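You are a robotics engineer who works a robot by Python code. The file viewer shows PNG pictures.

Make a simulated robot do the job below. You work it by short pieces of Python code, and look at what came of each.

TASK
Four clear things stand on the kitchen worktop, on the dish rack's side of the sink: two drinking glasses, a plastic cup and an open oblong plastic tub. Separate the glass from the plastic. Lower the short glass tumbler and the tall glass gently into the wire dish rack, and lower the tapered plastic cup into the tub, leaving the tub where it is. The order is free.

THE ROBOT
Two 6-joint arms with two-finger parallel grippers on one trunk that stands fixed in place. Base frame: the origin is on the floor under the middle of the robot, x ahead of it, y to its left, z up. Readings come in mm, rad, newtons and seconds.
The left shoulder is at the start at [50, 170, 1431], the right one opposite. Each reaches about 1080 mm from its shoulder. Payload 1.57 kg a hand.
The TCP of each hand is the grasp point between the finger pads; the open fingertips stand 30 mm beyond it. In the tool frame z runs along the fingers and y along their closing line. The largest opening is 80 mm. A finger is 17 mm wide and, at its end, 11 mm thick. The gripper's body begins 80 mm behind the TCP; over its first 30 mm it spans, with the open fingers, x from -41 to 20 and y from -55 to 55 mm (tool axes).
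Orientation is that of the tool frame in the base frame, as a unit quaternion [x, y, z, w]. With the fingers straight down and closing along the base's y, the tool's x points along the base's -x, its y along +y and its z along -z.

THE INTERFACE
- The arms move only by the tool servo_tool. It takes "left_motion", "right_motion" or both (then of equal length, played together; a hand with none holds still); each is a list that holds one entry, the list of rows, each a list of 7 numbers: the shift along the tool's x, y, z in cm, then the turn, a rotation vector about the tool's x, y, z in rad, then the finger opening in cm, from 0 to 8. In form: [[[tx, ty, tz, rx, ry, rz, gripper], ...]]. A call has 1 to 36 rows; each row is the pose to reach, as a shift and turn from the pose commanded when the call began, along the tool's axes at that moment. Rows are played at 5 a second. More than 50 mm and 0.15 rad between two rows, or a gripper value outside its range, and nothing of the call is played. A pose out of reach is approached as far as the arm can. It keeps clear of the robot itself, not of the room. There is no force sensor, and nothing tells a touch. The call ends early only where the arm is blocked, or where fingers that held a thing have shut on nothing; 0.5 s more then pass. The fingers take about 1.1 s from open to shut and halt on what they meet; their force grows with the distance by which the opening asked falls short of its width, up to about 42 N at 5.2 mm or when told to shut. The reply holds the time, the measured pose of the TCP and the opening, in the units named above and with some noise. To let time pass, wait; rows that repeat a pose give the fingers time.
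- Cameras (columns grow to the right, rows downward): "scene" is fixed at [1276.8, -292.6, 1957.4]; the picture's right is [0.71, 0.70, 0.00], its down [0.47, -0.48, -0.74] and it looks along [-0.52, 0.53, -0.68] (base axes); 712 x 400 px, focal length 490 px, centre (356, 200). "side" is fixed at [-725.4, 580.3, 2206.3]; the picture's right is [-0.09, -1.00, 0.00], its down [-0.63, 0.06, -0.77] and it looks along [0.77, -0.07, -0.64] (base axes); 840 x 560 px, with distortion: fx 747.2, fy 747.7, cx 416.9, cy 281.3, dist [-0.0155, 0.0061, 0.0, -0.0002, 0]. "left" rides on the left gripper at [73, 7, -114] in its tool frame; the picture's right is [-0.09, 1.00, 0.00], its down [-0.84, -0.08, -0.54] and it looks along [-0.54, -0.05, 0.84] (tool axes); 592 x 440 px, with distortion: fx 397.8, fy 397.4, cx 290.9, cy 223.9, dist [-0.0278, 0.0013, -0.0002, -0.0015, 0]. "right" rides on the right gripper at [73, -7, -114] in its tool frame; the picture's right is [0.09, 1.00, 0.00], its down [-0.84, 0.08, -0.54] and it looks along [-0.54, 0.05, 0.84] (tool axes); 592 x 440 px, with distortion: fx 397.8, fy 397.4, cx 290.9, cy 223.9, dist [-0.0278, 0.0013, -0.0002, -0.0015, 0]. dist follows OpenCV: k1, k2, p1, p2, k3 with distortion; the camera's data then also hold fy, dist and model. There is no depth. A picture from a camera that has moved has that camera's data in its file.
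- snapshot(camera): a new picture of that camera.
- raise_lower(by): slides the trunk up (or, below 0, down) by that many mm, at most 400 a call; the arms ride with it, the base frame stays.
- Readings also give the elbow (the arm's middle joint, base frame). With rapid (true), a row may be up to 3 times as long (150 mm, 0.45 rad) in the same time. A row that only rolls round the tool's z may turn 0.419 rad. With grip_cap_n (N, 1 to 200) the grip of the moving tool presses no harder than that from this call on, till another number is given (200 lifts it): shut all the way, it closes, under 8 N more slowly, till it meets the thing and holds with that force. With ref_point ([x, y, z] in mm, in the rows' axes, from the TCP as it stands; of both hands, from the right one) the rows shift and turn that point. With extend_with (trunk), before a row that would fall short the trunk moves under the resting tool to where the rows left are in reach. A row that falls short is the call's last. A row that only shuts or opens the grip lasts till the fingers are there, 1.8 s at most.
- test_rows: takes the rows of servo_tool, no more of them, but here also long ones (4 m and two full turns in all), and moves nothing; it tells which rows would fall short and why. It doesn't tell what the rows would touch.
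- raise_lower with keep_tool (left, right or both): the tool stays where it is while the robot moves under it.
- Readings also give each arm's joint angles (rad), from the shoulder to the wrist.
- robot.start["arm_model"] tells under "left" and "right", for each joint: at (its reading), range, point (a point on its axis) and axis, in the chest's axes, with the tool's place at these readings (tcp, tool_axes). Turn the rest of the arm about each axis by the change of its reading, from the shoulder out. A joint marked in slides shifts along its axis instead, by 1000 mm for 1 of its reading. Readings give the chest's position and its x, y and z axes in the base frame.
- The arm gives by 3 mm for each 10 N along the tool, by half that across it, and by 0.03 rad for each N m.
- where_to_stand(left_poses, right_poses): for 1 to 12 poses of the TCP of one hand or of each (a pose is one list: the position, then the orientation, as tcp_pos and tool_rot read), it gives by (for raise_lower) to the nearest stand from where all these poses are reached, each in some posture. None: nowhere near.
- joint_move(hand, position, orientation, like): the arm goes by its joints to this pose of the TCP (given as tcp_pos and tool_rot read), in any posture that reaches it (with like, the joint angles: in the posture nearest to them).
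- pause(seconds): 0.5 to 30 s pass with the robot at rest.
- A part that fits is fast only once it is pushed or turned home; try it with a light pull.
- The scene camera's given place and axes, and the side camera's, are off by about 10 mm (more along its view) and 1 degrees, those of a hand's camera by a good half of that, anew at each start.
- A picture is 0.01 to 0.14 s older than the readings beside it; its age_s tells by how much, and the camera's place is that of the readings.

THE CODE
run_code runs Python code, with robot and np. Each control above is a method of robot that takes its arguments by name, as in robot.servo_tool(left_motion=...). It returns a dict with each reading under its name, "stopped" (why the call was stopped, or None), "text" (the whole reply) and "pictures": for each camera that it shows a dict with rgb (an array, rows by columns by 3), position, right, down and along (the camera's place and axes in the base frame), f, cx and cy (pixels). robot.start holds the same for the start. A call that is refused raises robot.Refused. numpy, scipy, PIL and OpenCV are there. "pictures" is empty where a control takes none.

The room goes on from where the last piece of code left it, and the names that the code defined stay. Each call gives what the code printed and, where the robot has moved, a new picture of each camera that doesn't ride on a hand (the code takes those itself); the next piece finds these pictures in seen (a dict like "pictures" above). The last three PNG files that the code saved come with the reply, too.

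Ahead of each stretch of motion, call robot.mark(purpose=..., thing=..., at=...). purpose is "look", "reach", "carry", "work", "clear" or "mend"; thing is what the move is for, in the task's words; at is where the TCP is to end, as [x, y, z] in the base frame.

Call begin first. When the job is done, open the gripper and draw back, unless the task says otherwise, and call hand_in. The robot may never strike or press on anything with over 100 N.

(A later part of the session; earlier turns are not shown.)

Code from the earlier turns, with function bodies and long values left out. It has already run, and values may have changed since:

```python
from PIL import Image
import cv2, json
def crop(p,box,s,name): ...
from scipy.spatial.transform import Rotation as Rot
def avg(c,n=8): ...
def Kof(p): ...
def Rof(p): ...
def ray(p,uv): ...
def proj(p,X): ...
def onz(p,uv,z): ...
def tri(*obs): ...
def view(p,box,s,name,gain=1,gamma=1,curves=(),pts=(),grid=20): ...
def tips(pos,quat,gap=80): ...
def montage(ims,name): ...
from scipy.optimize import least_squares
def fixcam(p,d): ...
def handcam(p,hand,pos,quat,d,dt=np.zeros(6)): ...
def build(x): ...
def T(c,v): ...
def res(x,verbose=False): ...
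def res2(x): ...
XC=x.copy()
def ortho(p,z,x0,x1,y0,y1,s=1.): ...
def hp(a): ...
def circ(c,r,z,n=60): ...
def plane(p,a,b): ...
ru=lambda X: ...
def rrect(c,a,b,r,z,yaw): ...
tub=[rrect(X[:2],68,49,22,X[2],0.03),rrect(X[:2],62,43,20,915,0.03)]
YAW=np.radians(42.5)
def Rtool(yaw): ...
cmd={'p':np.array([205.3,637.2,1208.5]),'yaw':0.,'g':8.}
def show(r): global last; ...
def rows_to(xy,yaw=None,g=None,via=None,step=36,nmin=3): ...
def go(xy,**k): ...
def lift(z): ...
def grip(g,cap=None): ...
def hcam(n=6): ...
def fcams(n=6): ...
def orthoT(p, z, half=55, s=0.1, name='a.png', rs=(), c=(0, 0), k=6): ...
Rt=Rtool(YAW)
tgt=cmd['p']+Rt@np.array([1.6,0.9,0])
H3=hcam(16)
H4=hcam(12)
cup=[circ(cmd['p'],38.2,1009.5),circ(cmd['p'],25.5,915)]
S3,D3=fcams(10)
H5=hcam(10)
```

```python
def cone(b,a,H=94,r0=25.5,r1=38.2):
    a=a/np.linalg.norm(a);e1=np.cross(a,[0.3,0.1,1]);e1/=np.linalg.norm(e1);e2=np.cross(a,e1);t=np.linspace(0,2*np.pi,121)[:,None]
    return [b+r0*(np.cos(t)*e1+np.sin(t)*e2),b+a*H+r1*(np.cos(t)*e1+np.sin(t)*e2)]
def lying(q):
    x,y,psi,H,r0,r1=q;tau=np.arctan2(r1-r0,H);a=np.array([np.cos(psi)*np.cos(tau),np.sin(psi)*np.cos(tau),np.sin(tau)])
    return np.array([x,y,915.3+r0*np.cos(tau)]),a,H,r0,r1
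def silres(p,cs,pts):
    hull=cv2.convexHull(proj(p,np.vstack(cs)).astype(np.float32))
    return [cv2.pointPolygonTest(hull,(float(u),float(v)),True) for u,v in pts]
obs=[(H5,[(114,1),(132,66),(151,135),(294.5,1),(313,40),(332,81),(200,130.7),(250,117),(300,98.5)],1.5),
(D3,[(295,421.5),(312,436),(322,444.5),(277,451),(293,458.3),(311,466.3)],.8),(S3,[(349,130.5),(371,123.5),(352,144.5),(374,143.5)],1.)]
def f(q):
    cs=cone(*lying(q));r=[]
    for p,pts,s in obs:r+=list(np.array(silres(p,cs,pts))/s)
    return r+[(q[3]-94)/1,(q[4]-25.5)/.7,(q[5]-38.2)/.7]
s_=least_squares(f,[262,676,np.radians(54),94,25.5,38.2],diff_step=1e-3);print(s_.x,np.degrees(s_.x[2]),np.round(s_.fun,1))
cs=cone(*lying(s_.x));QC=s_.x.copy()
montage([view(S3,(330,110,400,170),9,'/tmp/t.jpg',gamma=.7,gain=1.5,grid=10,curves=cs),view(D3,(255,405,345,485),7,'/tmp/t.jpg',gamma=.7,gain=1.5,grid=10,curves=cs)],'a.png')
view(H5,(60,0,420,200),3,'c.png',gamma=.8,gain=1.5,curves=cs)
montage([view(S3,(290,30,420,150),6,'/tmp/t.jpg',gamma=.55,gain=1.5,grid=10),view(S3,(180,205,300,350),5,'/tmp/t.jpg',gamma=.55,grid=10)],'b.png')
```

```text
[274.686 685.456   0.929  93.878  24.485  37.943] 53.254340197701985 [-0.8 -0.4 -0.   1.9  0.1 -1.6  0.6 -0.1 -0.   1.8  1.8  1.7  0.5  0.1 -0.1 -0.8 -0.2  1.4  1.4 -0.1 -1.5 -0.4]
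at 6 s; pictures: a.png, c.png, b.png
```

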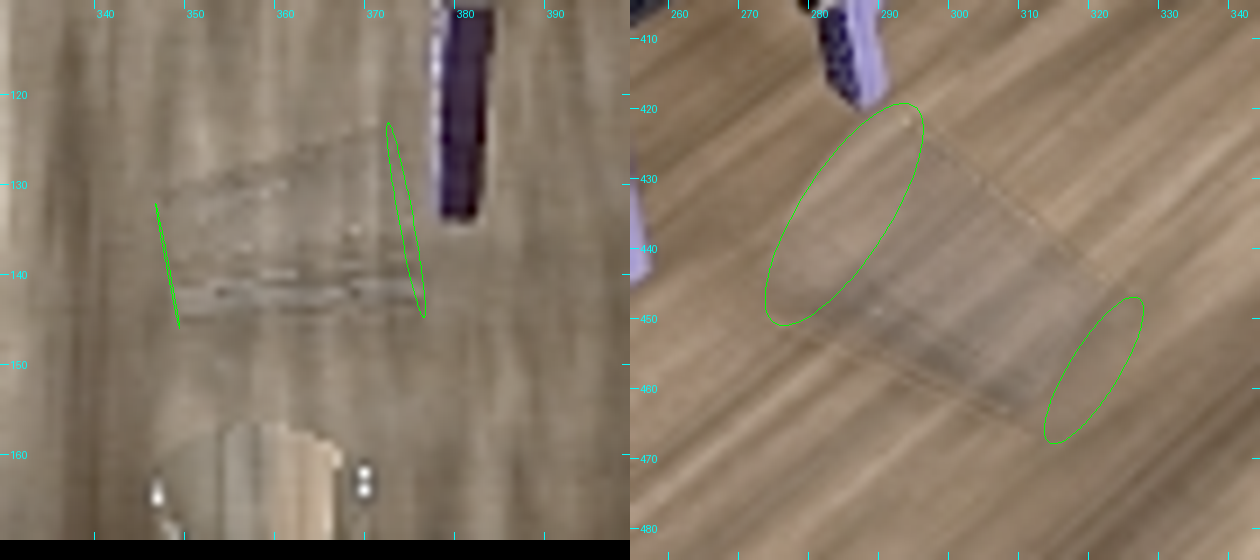

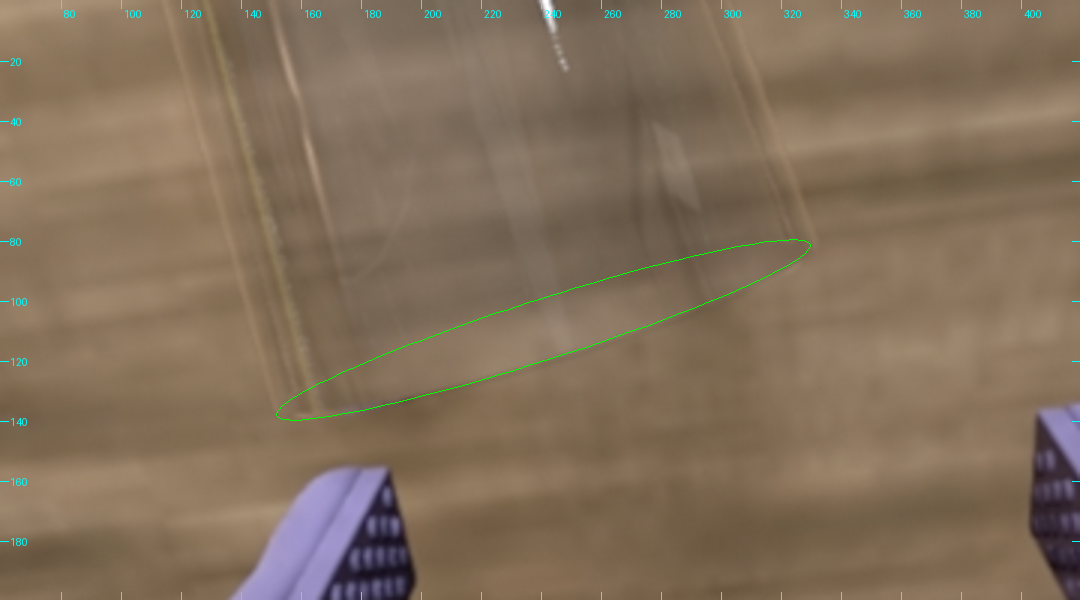

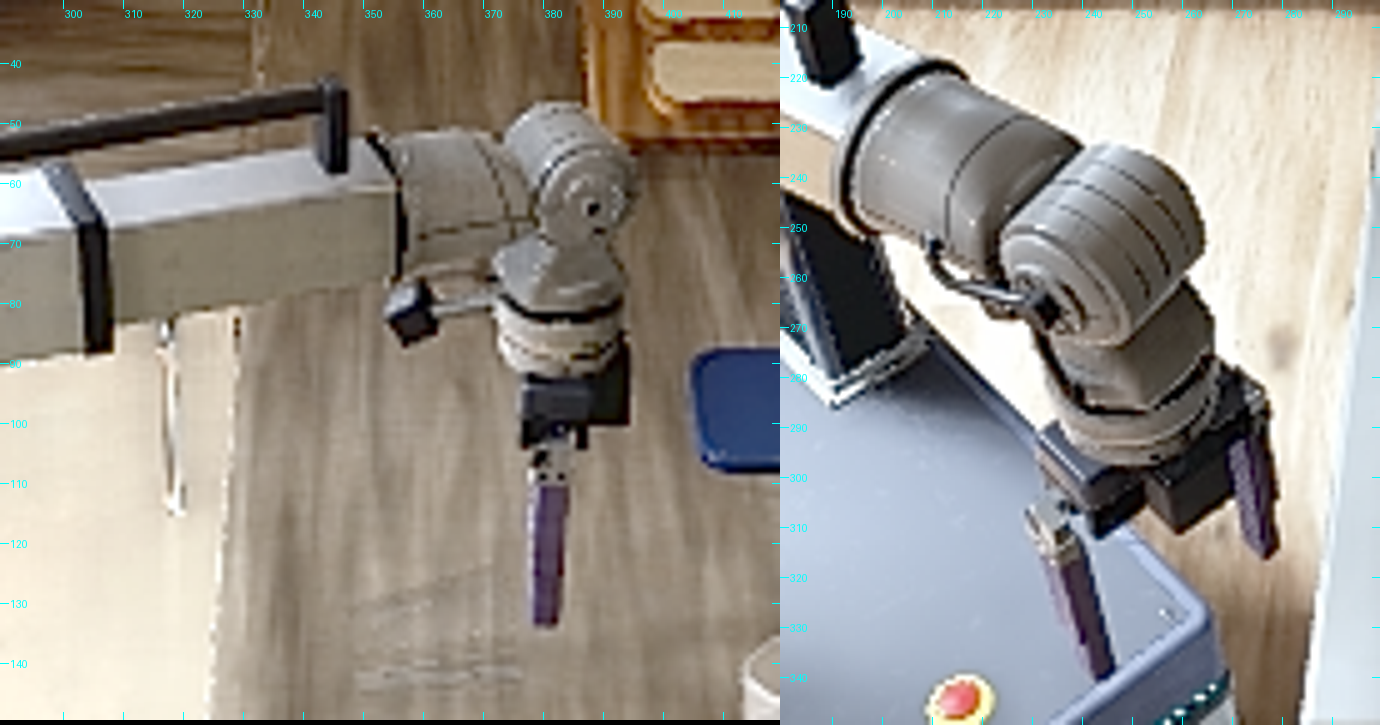

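```python
cmd['tilt']=0.
def Rtool(yaw,tilt=0.): return Rot.from_rotvec([0,0,yaw]).as_matrix()@Rot.from_rotvec([0,-tilt,0]).as_matrix()@np.diag([-1.,1,-1])
def Rc(): return Rtool(cmd['yaw'],cmd['tilt'])
def rows_to(xy,yaw=None,tilt=None,g=None,via=None,step=36,nmin=3,rstep=.135):
    p0=cmd['p'][:2];p1=np.array(xy[:2],float)
    yaw=cmd['yaw'] if yaw is None else yaw;g=cmd['g'] if g is None else g;tilt=cmd['tilt'] if tilt is None else tilt
    t=np.linspace(0,1,201)[:,None]
    path=p0+(p1-p0)*t if via is None else (1-t)**2*p0+2*t*(1-t)*np.array(via)+t**2*p1
    s=np.r_[0,np.cumsum(np.linalg.norm(np.diff(path,axis=0),axis=1))]
    ang=np.hypot(yaw-cmd['yaw'],tilt-cmd['tilt'])
    n=int(max(nmin,np.ceil(s[-1]*1.571/step),np.ceil(ang*1.571/rstep)))
    Rt=Rc();rows=[];wz=cmd['p'][2]+220*np.cos(cmd['tilt']);poses=[]
    for i in range(1,n+1):
        f=.5-.5*np.cos(np.pi*i/n); q=np.array([np.interp(f*s[-1],s,path[:,k]) for k in(0,1)])
        yw=cmd['yaw']+(yaw-cmd['yaw'])*f;tl=cmd['tilt']+(tilt-cmd['tilt'])*f
        p=np.r_[q,wz-220*np.cos(tl)];Rn=Rtool(yw,tl)
        rows.append([float(v) for v in np.r_[Rt.T@(p-cmd['p'])/10,Rot.from_matrix(Rt.T@Rn).as_rotvec(),cmd['g']+(g-cmd['g'])*f]]);poses.append((p,Rn))
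    return rows,dict(p=p,yaw=yaw,tilt=tilt,g=g),poses
def go(xy,right=None,**k):
    rows,new,_=rows_to(xy,**k);kw={'left_motion':[rows]}
    if right is not None:
        n=len(rows);kw['right_motion']=[[[float(v*(.5-.5*np.cos(np.pi*i/n))) for v in right]+[0,0,0,8] for i in range(1,n+1)]]
    t=robot.test_rows(**kw)['text']
    if 'would fall short' in t: raise Exception(t)
    r=robot.servo_tool(**kw); cmd.update(new); show(r); return r
def hcam(n=6):
    p=avg('left',n); q=handcam(p,'left',cmd['p'].copy(),Rot.from_matrix(Rc()).as_quat(),XC[12:18]); q['raw']=p; return q
b,a,H,r0,r1=lying(QC); psi=np.radians(54); TL=np.radians(-22.5)
Gp=b+a*50-12*Rtool(psi,TL)[:,2]; print(Gp)
rows,new,_=rows_to(Gp,yaw=psi,tilt=TL); t=robot.test_rows(left_motion=[rows])['text'];print(t)
if 'would fall short' not in t:
    robot.mark(purpose='mend',thing='tapered plastic cup',at=[float(v) for v in Gp])
    lift(1035)
    go(Gp,yaw=psi,tilt=TL)
    H6=hcam(16)
    view(H6,(0,0,592,440),2,'a.png',gamma=.8,gain=1.4,curves=cs)
    view(H6,(140,0,460,280),4,'b.png',gamma=.8,gain=1.5)
```

```text
[306.996 728.83  957.719]
every row is in reach
None t 7.2 cmd [ 328.712  788.083 1035.   ] tcp [326.6, 787.2, 1034.9] [-0.364, 0.931, 0.0, 0.0] gap 79.8 [1.148, 0.0, 0.14, 0.136, 0.0, -1.571, -0.405] fk [327.4 786.5] chest [1.2, 1.8, 1256.7] [-762.0, 208.0]
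None t 9.1 cmd [ 306.996  728.83  1051.747] tcp [307.7, 728.8, 1051.8] [-0.444, 0.874, -0.091, -0.173] gap 79.8 [1.117, 0.0, 0.15, 0.147, -0.07, -1.957, -0.19] fk [355.6 796.5] chest [1.2, 1.7, 1256.6] [-762.0, 208.0]
at 9 s; pictures: scene, side, a.png, b.png
```

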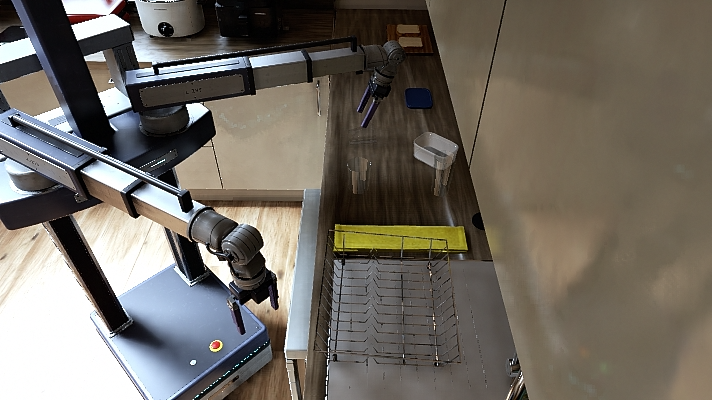

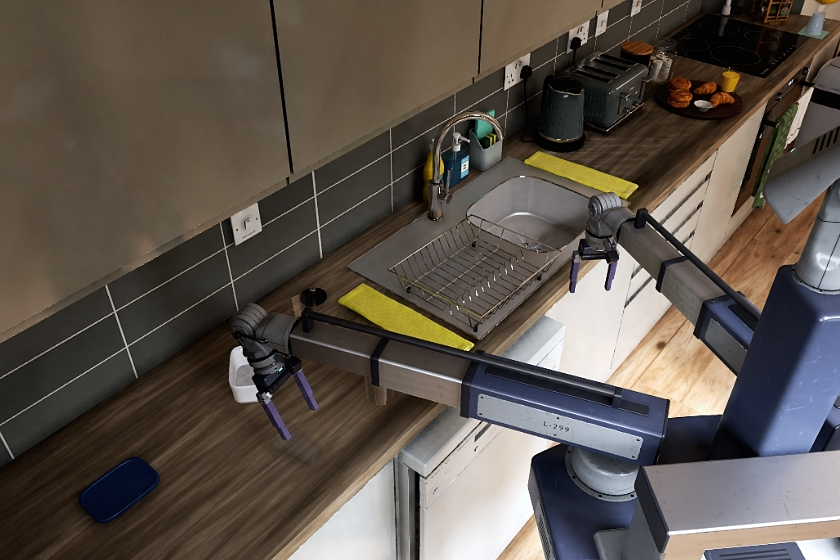

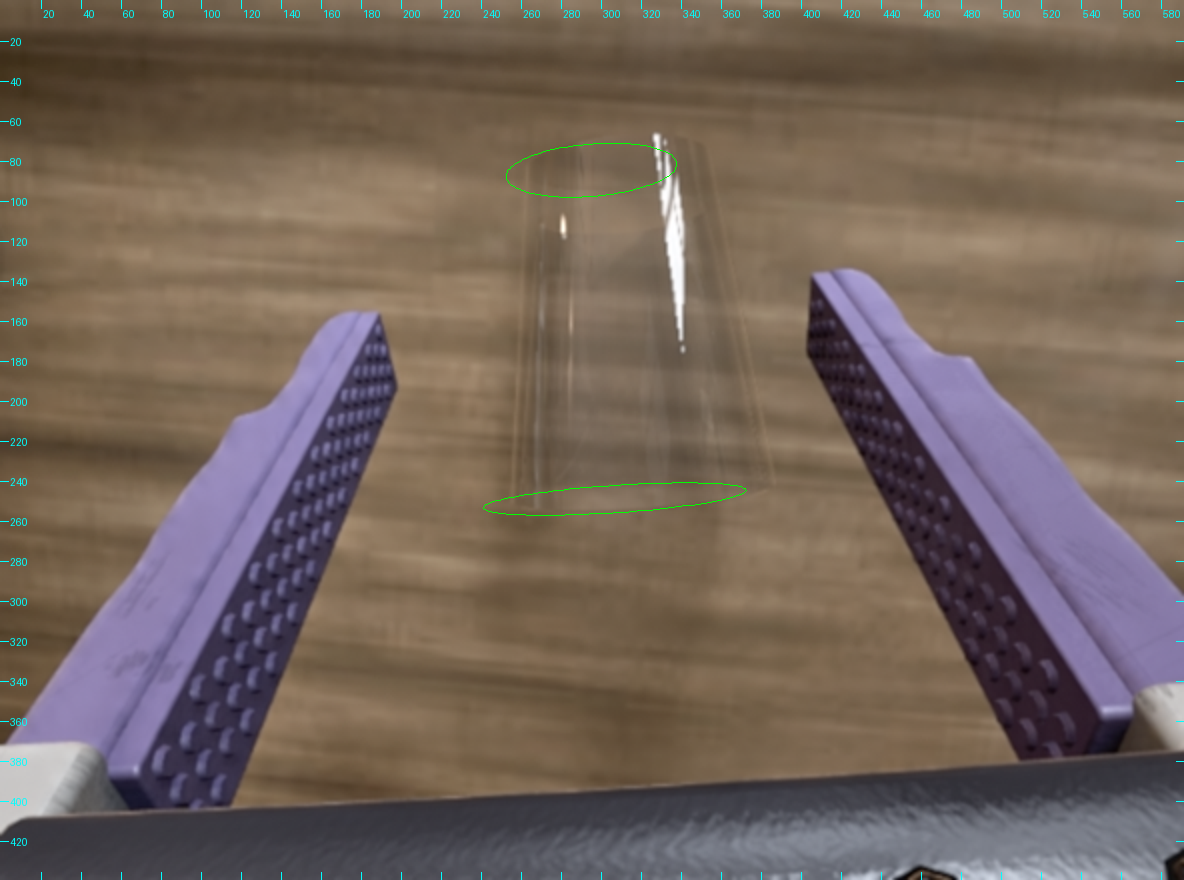

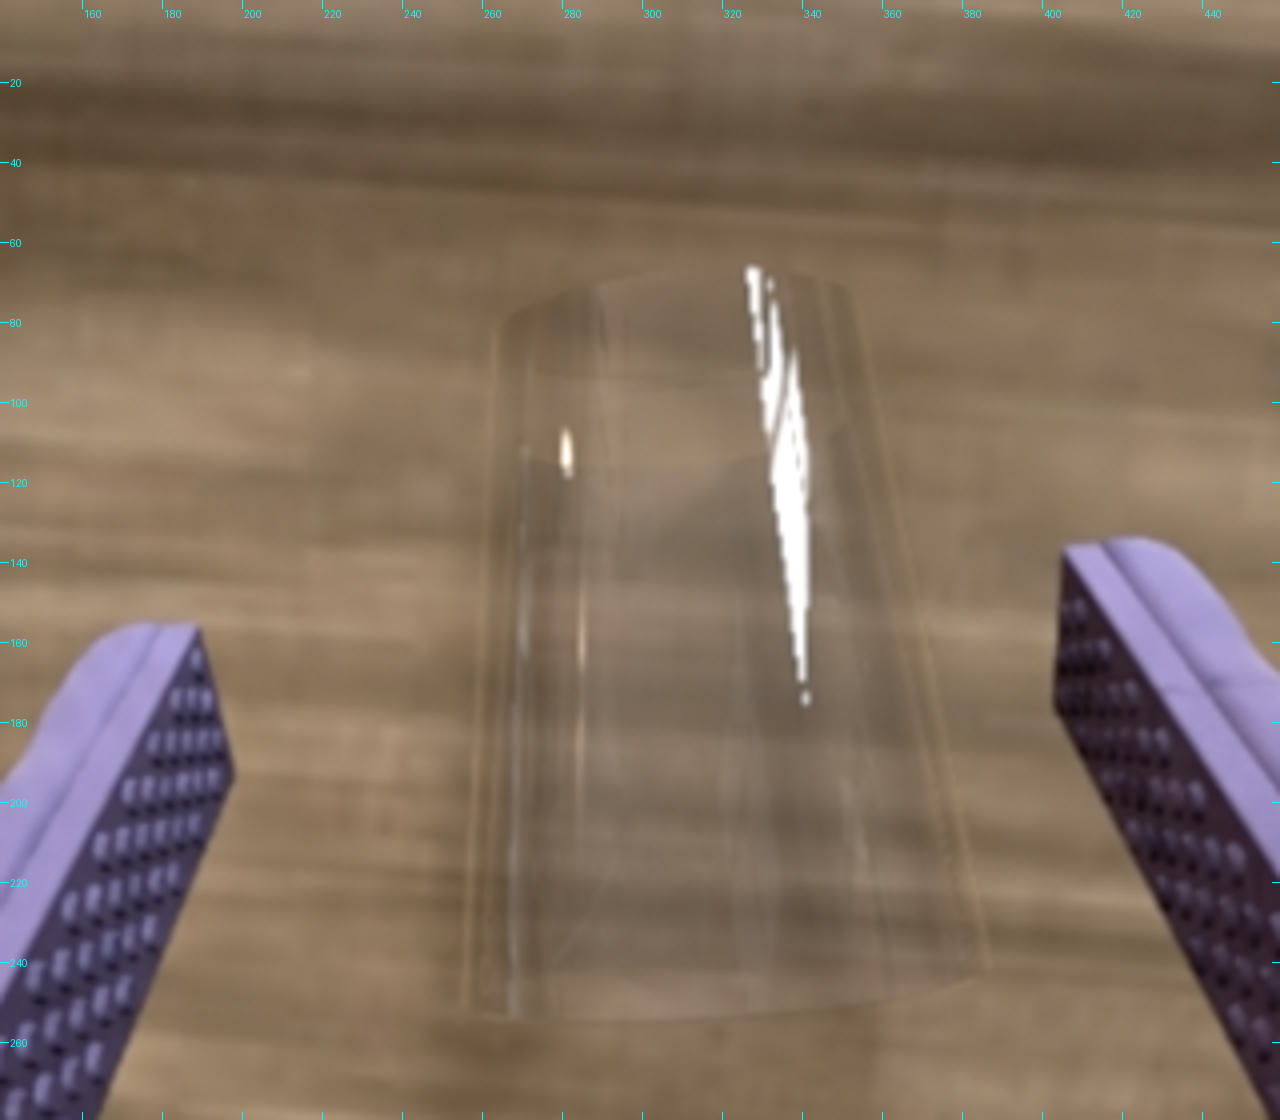

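```python
show(robot.pause(seconds=1.0))
H7=hcam(16); S4,D4=fcams(10)
view(H7,(140,0,460,280),4,'b.png',gamma=.8,gain=1.5)
d=np.clip(128+6*(H7['rgbf']-H6['rgbf']),0,255).astype(np.uint8);Image.fromarray(d).save('a.png')
montage([view(S4,(330,110,400,170),9,'/tmp/t.jpg',gamma=.7,gain=1.5,grid=10,curves=cs),view(D4,(255,405,345,485),7,'/tmp/t.jpg',gamma=.7,gain=1.5,grid=10,curves=cs)],'c.png')
```

```text
None t 10.1 cmd [ 306.996  728.83  1051.747] tcp [307.7, 728.9, 1051.8] [-0.444, 0.874, -0.091, -0.173] gap 79.8 [1.117, 0.0, 0.15, 0.147, -0.07, -1.957, -0.19] fk [355.6 796.5] chest [1.2, 1.7, 1256.6] [-762.0, 208.0]
at 10 s; pictures: scene, side, b.png, a.png, c.png
```

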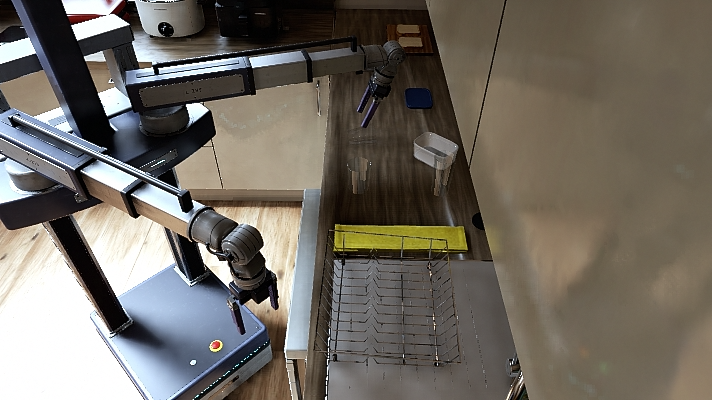

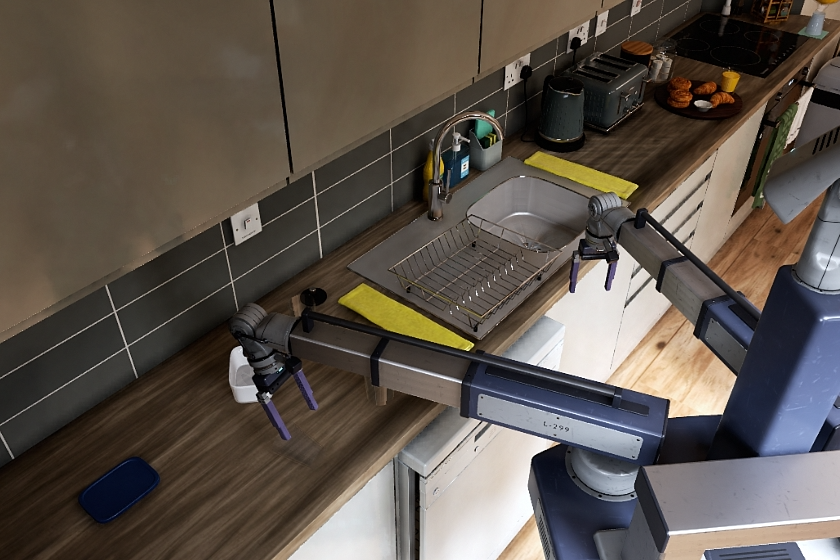

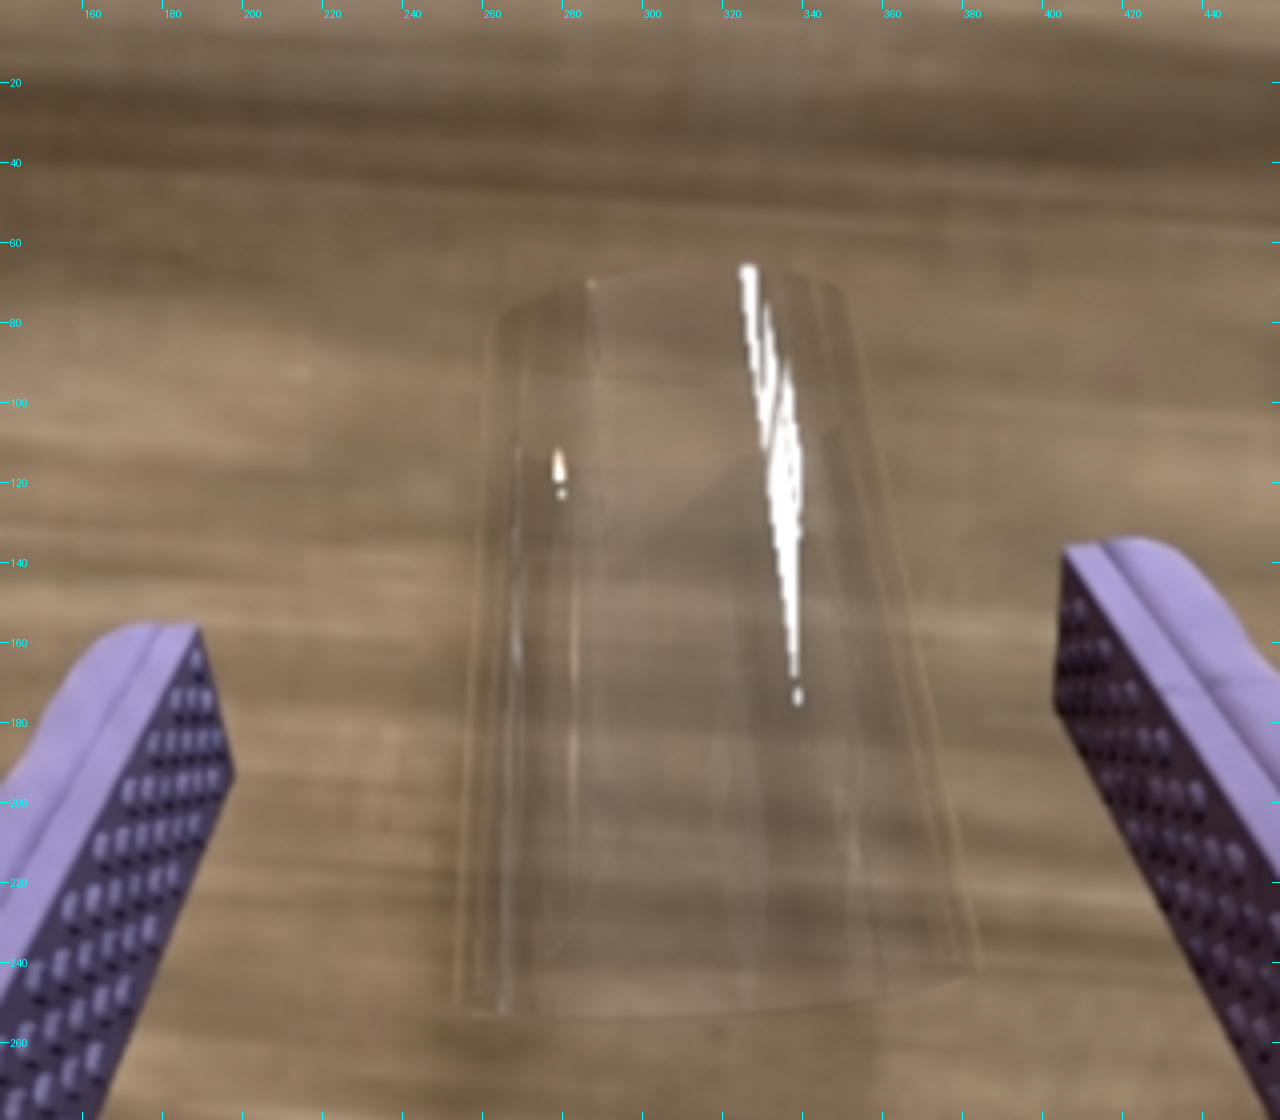

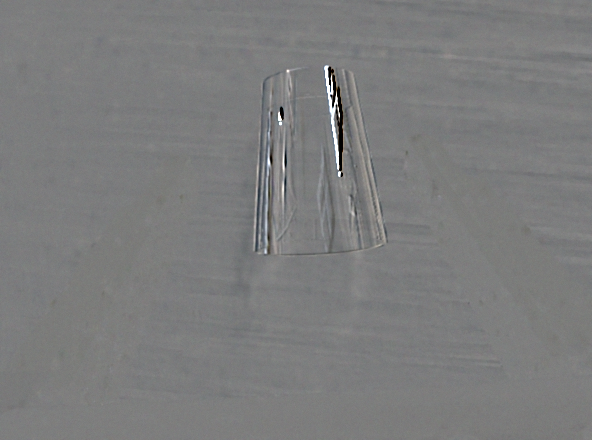

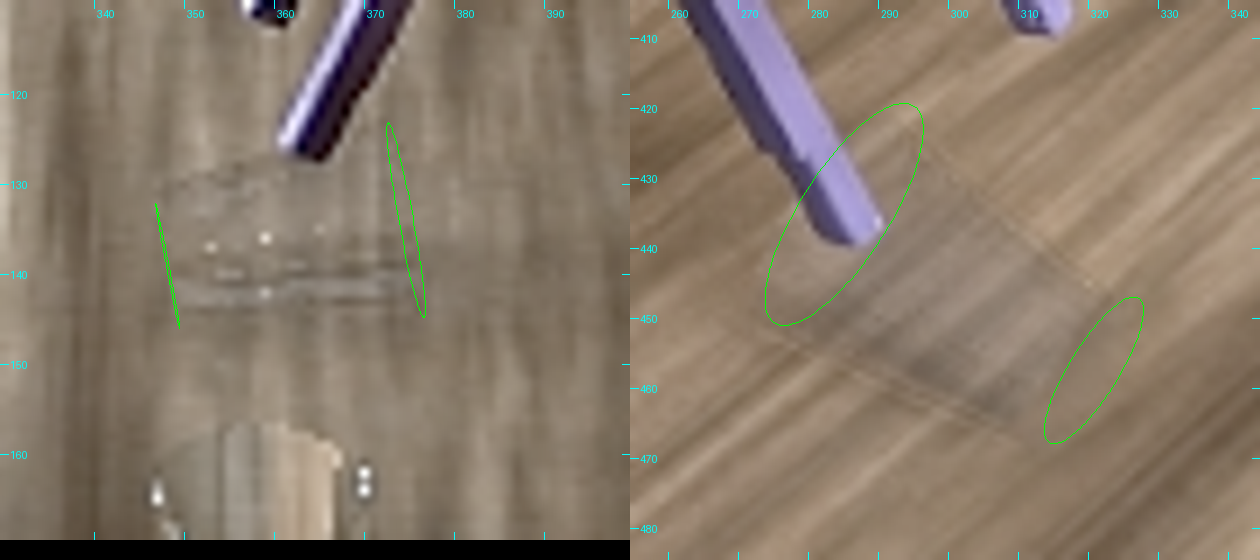

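```python
def fitlying(obs,q0,prior=(94,25.5,38.2),sg=(1.5,1,1)):
    def f(q):
        cs=cone(*lying(q));r=[]
        for p,pts,s in obs:r+=list(np.array(silres(p,cs,pts))/s)
        return r+list((q[3:]-np.array(prior))/np.array(sg))
    s_=least_squares(f,q0,diff_step=1e-3);print(s_.x,np.degrees(s_.x[2]),np.round(s_.fun,1));return s_.x
QC=fitlying([(H7,[(260.5,86),(256.5,170),(253,248),(351.5,76),(368,160),(385,241),(288,70),(310,67),(335,67.5),(290,253.5),(330,252),(360,247.5)],.7)],QC+[-5,4,0,0,0,0])
b,a,H,r0,r1=lying(QC);cs=cone(*lying(QC));psi=QC[2]
Gp=b+a*49-12*Rtool(psi,TL)[:,2]; print(Gp)
go(Gp,yaw=psi,nmin=2)
H8=hcam(8)
view(H8,(140,0,460,280),4,'b.png',gamma=.8,gain=1.5,curves=cs)
```

```text
[268.959 688.123   0.937  93.132  25.846  37.966] 53.70732266576655 [-0.1 -0.1  0.1 -0.4  0.6 -0.3  0.2  0.3 -0.3  0.4 -0.7  0.6 -0.6  0.3 -0.2]
[300.439 730.988 958.34 ]
None t 10.8 cmd [ 300.439  730.988 1051.747] tcp [299.9, 730.9, 1051.1] [-0.444, 0.874, -0.091, -0.173] gap 79.8 [1.127, 0.0, 0.148, 0.147, -0.073, -1.957, -0.201] fk [348.4 797.7] chest [1.1, 1.7, 1256.6] [-762.0, 208.0]
at 11 s; pictures: scene, side, b.png
```

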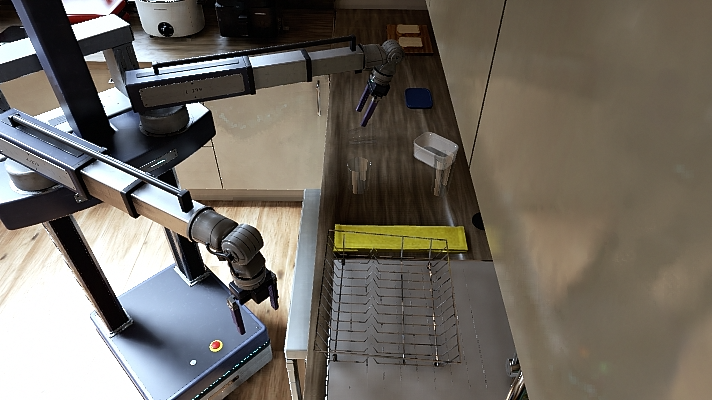

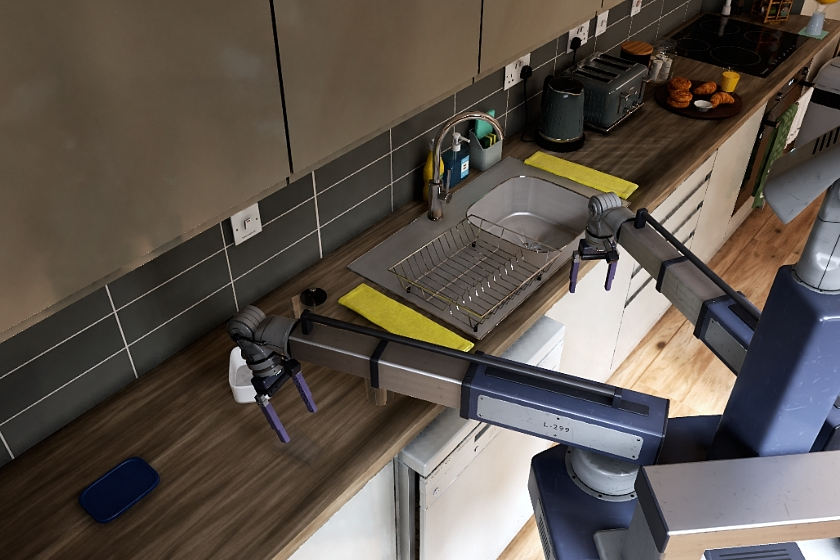

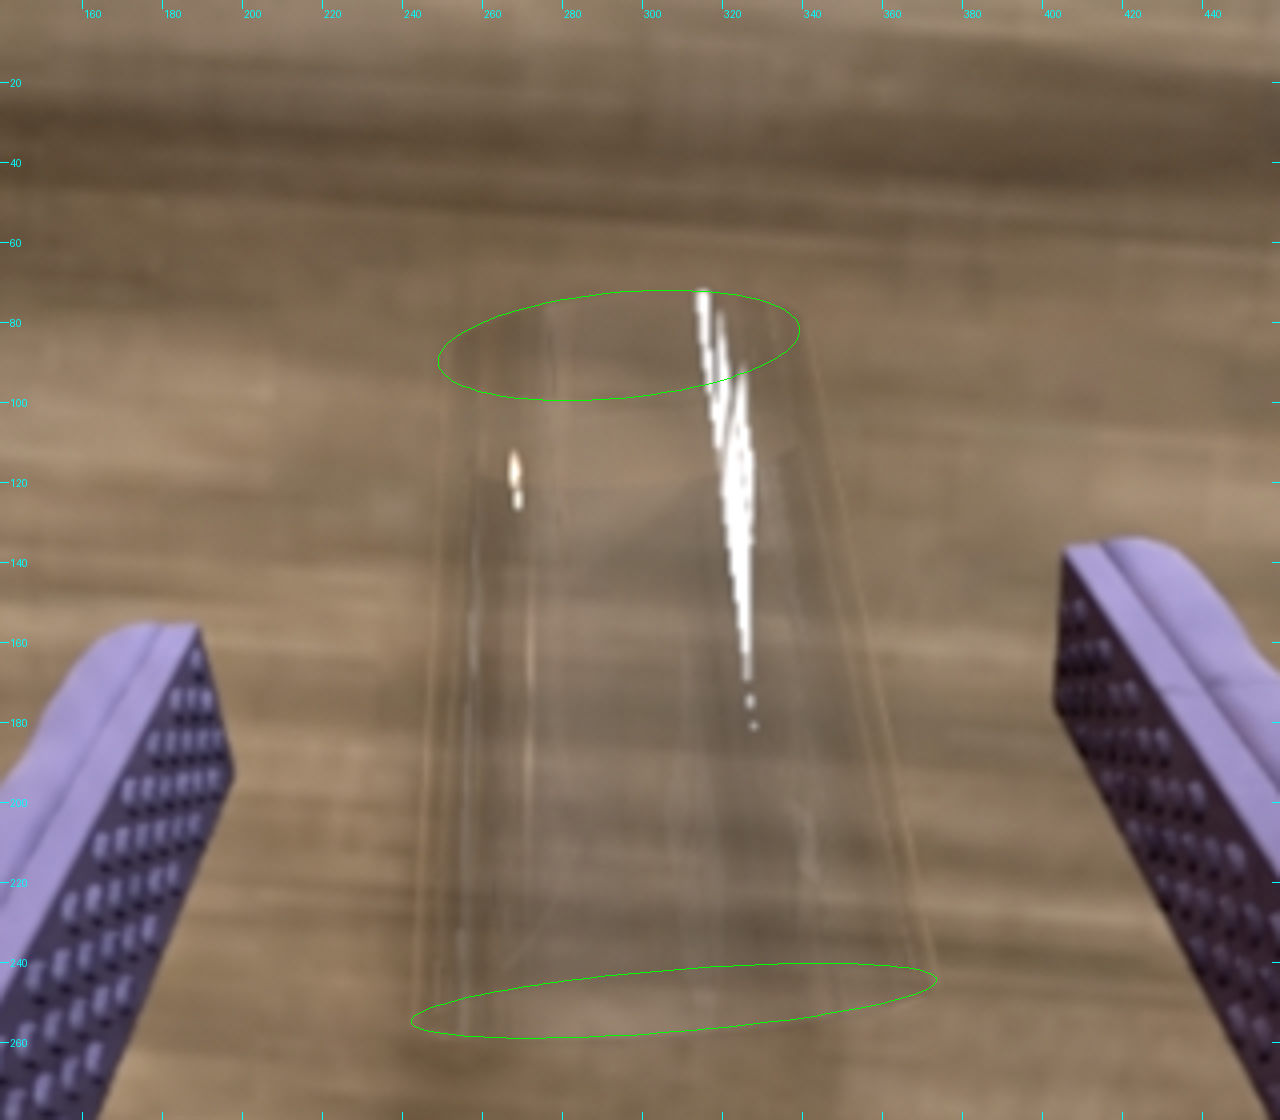

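```python
lift(958.3)
H9=hcam(8)
view(H9,(0,0,592,440),2.5,'b.png',gamma=.8,gain=1.4,curves=cs)
```

```text
None t 12.4 cmd [300.439 730.988 958.3  ] tcp [299.4, 729.7, 958.5] [-0.444, 0.875, -0.089, -0.173] gap 79.8 [1.127, 0.0, 0.148, 0.147, -0.073, -1.955, -0.201] fk [348.4 797.7] chest [0.6, 0.9, 1163.4] [-669.0, 301.0]
at 12 s; pictures: scene, side, b.png
```

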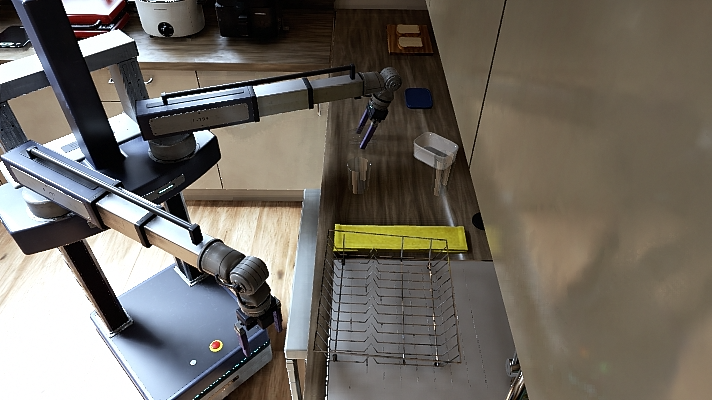

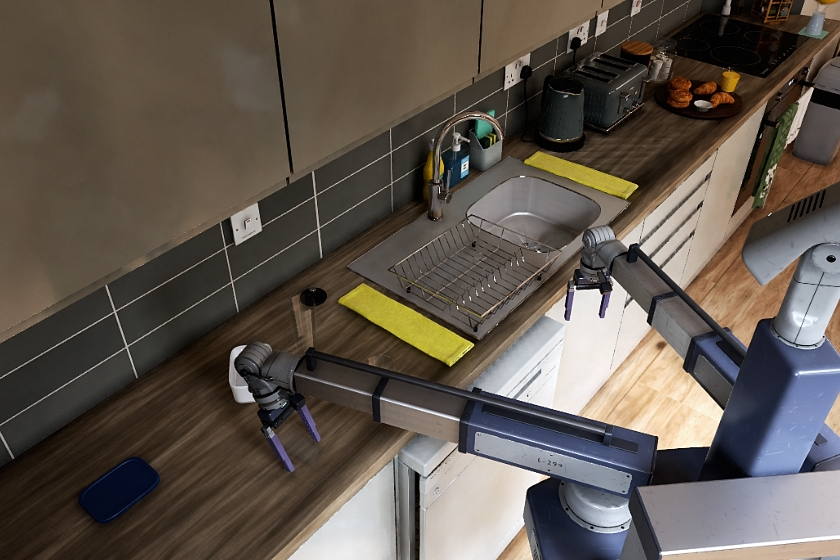

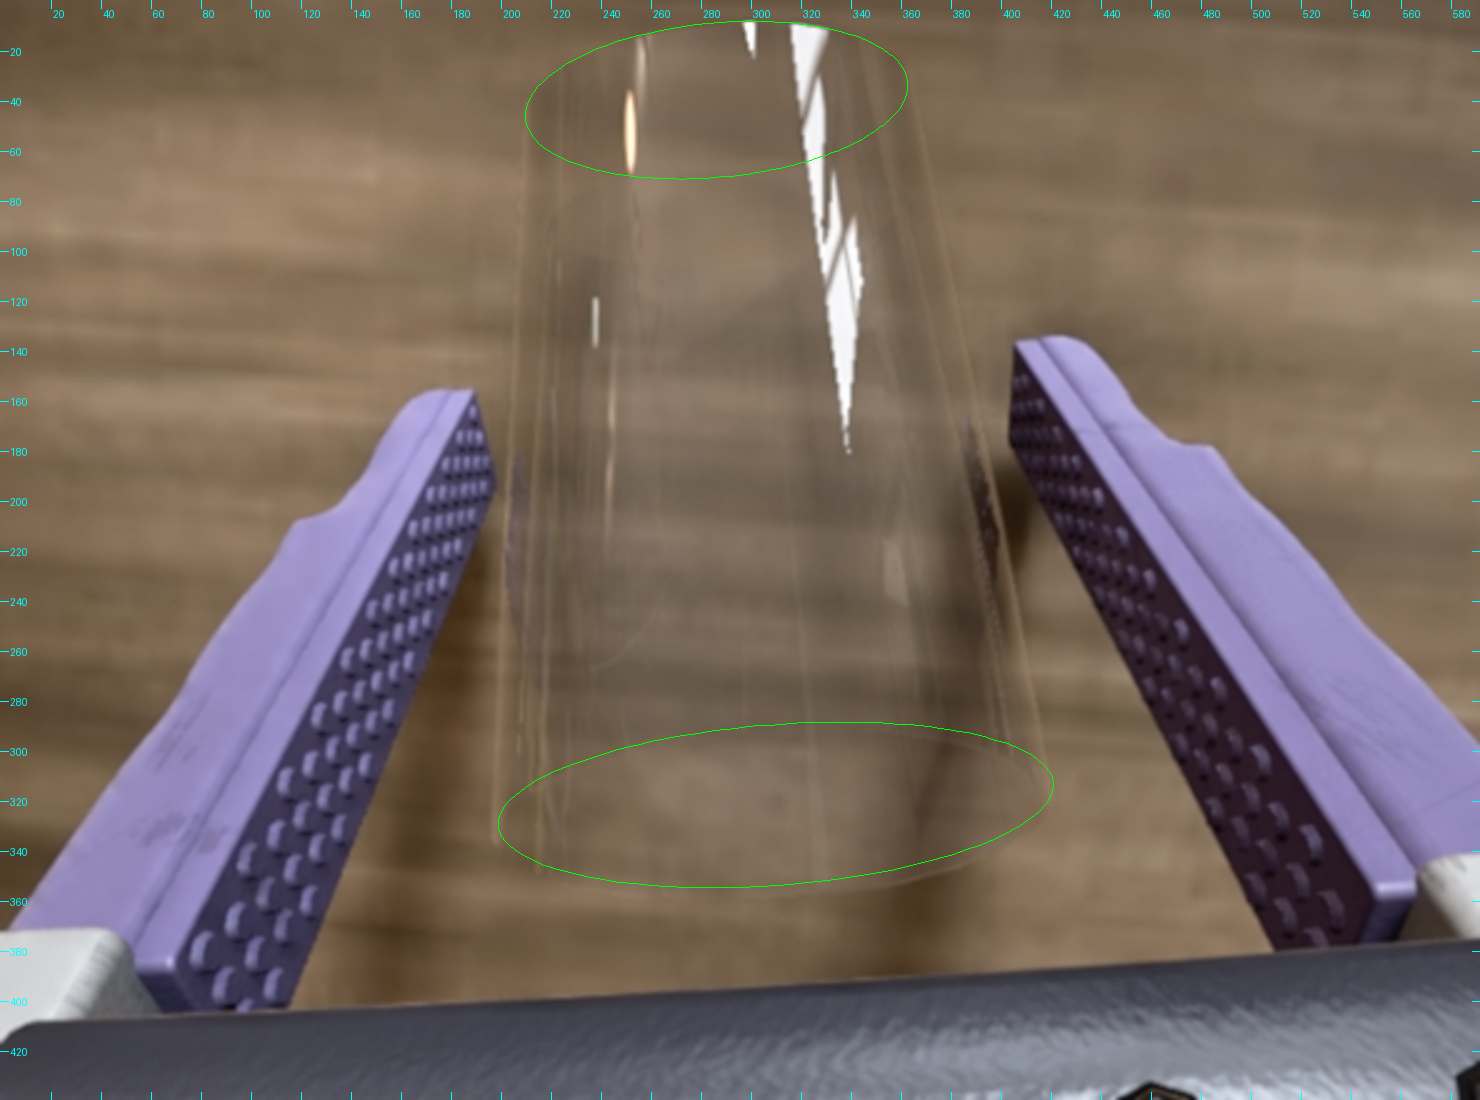

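```python
r=grip(0,6); print(r['text'])
H10=hcam(8)
view(H10,(0,0,592,440),2.5,'b.png',gamma=.8,gain=1.4,curves=cs)
```

```text
None t 14.2 cmd [300.439 730.988 958.3  ] tcp [299.3, 729.2, 958.4] [-0.445, 0.874, -0.09, -0.173] gap 66.3 [1.126, 0.0, 0.148, 0.147, -0.075, -1.955, -0.201] fk [349.  797.4] chest [0.8, 1.0, 1163.3] [-669.0, 301.0]
clock: 14.2
left_tcp_pos: [299.3, 729.2, 958.4]
left_tool_rot: [-0.445, 0.874, -0.09, -0.173]
left_finger_gap: 66.3
left_joint angles: [1.126, 0.0, 0.148, 0.147, -0.075, -1.955, -0.201]
left_elbow: [307.2, 707.6, 1163.6]
right_tcp_pos: [685.2, 7.3, 943.0]
right_tool_rot: [0.0, 1.0, -0.001, 0.0]
right_finger_gap: 80.0
right_joint angles: [-0.272, 0.0, 0.119, 0.14, -0.002, -1.571, 0.272]
right_elbow: [587.0, -19.6, 1164.3]
left joints allow a turn about the tool's z of: [2.793, -3.142]
trunk travel left (down, up): [-669.0, 301.0]
chest position: [0.8, 1.0, 1163.3]
chest axes: [[1.0, 0.0, -0.0002], [0.0, 1.0, -0.0011], [0.0002, 0.0011, 1.0]]
at 14 s; pictures: scene, side, b.png
```

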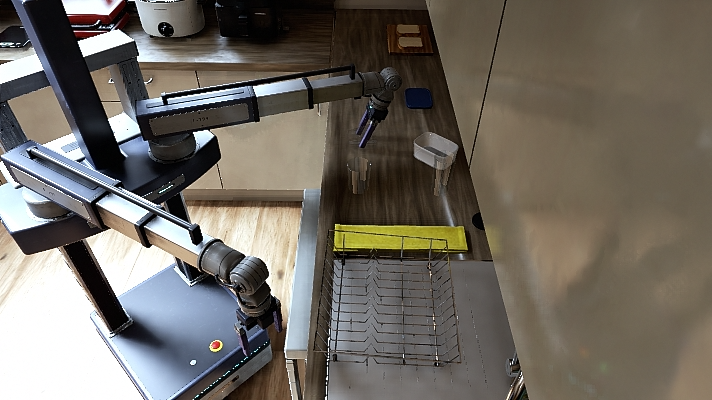

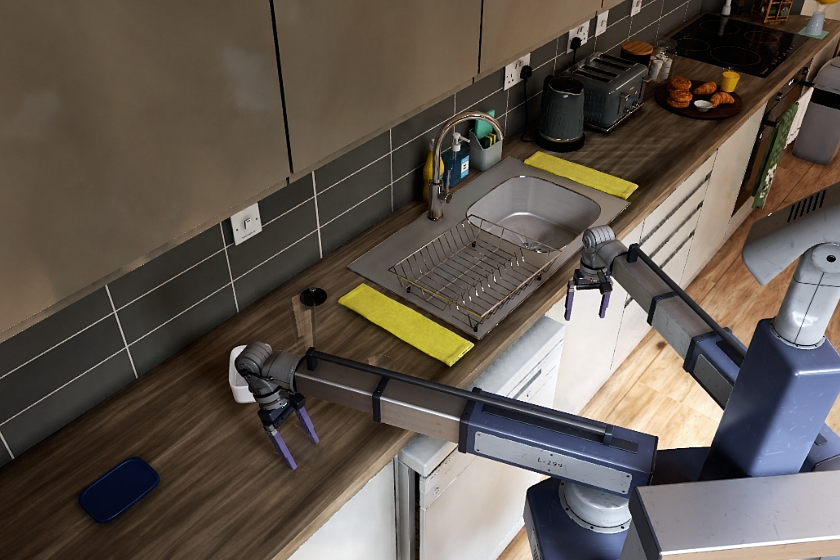

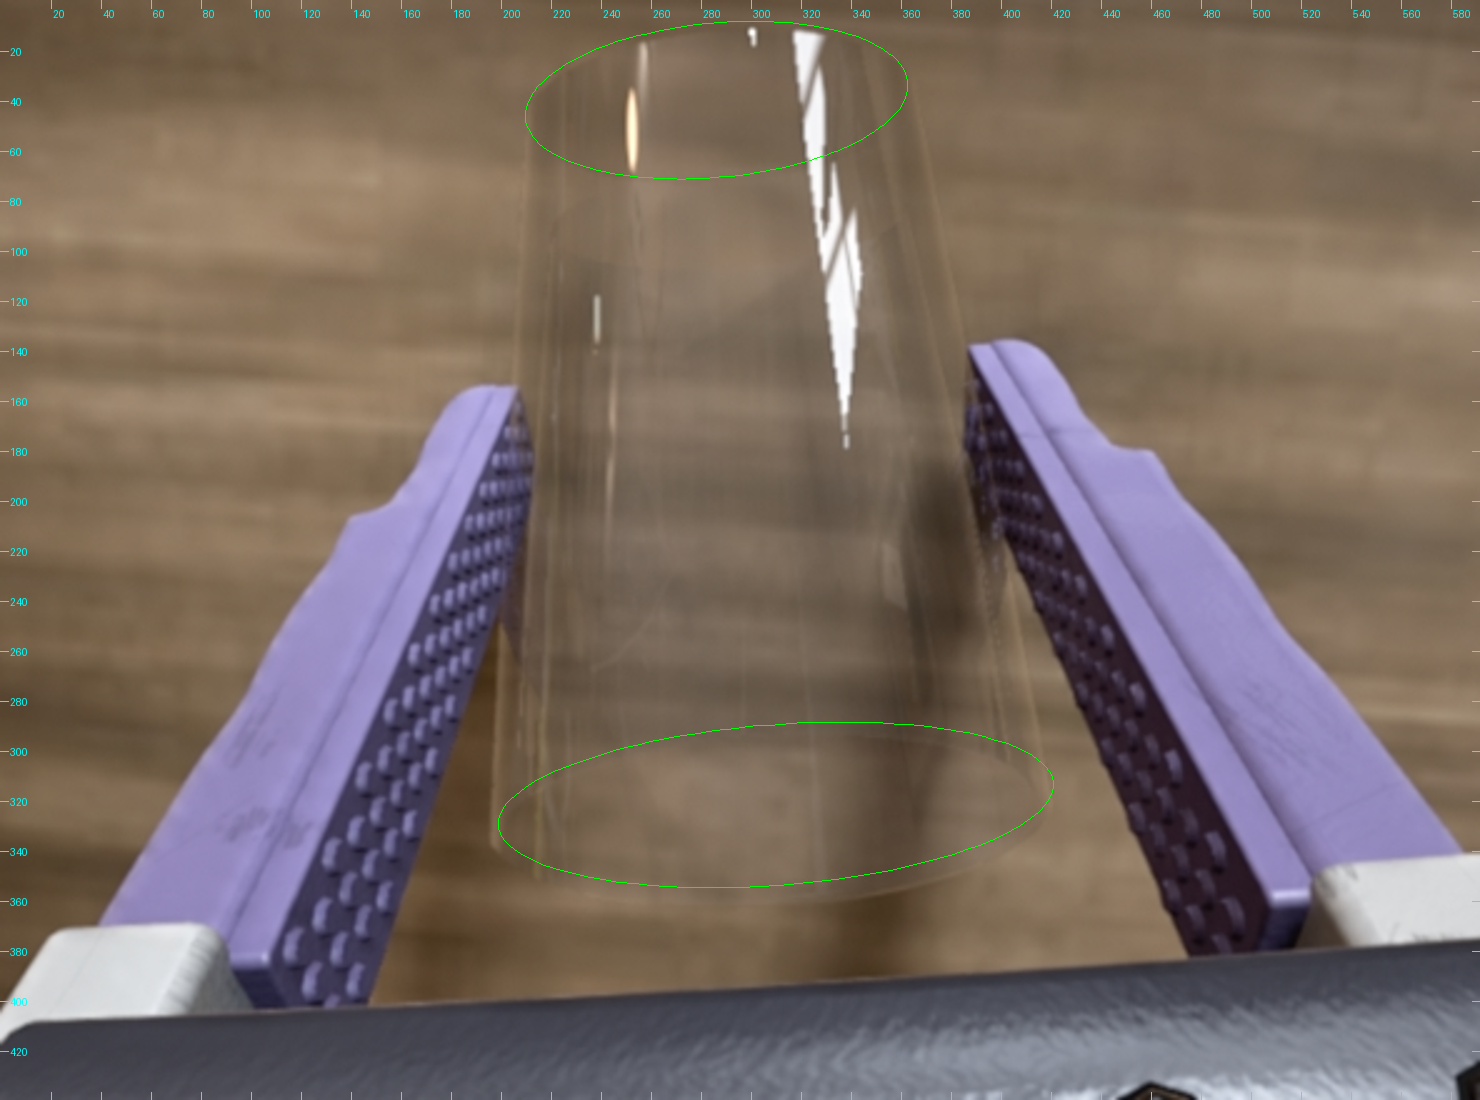

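```python
bt=Rc().T@(b+a*1.2-cmd['p']); at=Rc().T@a; bt[1]=0; print(bt,at)
TU=np.arctan2(-at[0],-at[2]); print(np.degrees(TU))
YT=np.radians(90); tubc=np.array([529.2,845.])
Pp=np.r_[tubc,917.5]-Rtool(YT,TU)@bt; print(Pp, Rtool(YT,TU)@at)
save=dict(cmd);cmd['p']=cmd['p'].copy();cmd['p'][2]+=85
rows,new,poses=rows_to(Pp,yaw=YT,tilt=TU,via=(370,830),rstep=.14)
cmd.update(save)
for p,Rn in poses:
    c_=np.vstack(cone(p+Rn@bt,Rn@at));near=c_[(abs(c_[:,0]-529)<80)&(abs(c_[:,1]-845)<60)]
    print(p.round(),round(c_[:,2].min()),near[:,2].min().round() if len(near) else None,'cam',(p+Rn@[73,7,-114]).round(),'wr',(p+Rn@[0,0,-220]).round())
n=len(rows)
print(robot.test_rows(left_motion=[rows],right_motion=[[[9*(.5-.5*np.cos(np.pi*i/n)),0,0,0,0,0,8] for i in range(1,n+1)]])['text'])
# chest plate corners
S5,D5=fcams(2)
for uv in [(526,488),(555,478)]: print(onz(D5,uv,1163-110))
print(onz(S5,(216,133),1053),onz(S5,(25,232),1053))
```

```text
[41.447  0.    35.802] [-0.867  0.    -0.499]
60.084901712434764
[529.2   834.638 971.279] [-0. -0.  1.]
[ 302.  733. 1042.] 999 None cam [ 281.  716. 1175.] wr [ 350.  799. 1247.]
[ 305.  737. 1040.] 995 None cam [ 282.  717. 1172.] wr [ 348.  799. 1247.]
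[ 311.  745. 1036.] 989 None cam [ 285.  718. 1166.] wr [ 347.  798. 1247.]
[ 320.  755. 1032.] 982 None cam [ 289.  720. 1159.] wr [ 346.  796. 1247.]
[ 331.  766. 1029.] 975 None cam [ 297.  720. 1151.] wr [ 346.  792. 1247.]
[ 345.  778. 1027.] 970 None cam [ 307.  720. 1143.] wr [ 348.  784. 1247.]
[ 362.  790. 1027.] 967 None cam [ 322.  718. 1135.] wr [ 355.  774. 1247.]
[ 381.  801. 1031.] 969 None cam [ 340.  715. 1128.] wr [ 365.  760. 1247.]
[ 402.  810. 1038.] 974 1052.0 cam [ 362.  712. 1123.] wr [ 380.  743. 1247.]
[ 423.  818. 1049.] 984 1056.0 cam [ 386.  708. 1119.] wr [ 398.  725. 1247.]
[ 444.  824. 1062.] 998 998.0 cam [ 412.  705. 1118.] wr [ 419.  707. 1247.]
[ 464.  828. 1077.] 1014 1014.0 cam [ 437.  702. 1118.] wr [ 442.  690. 1247.]
[ 483.  831. 1092.] 1031 1031.0 cam [ 461.  700. 1120.] wr [ 465.  676. 1247.]
[ 499.  833. 1106.] 1047 1047.0 cam [ 482.  699. 1123.] wr [ 486.  664. 1247.]
[ 512.  834. 1119.] 1062 1062.0 cam [ 499.  699. 1126.] wr [ 504.  655. 1247.]
[ 521.  834. 1129.] 1073 1073.0 cam [ 512.  699. 1128.] wr [ 518.  649. 1247.]
[ 527.  835. 1135.] 1081 1081.0 cam [ 520.  699. 1130.] wr [ 526.  645. 1247.]
[ 529.  835. 1137.] 1083 1083.0 cam [ 522.  699. 1130.] wr [ 529.  644. 1247.]
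every row is in reach
[  79.512  301.761 1053.   ]
[  95.852  243.556 1053.   ]
[  76.9   302.54 1053.  ] [ 108.253 -270.749 1053.   ]
at 14 s; pictures: scene, side
```

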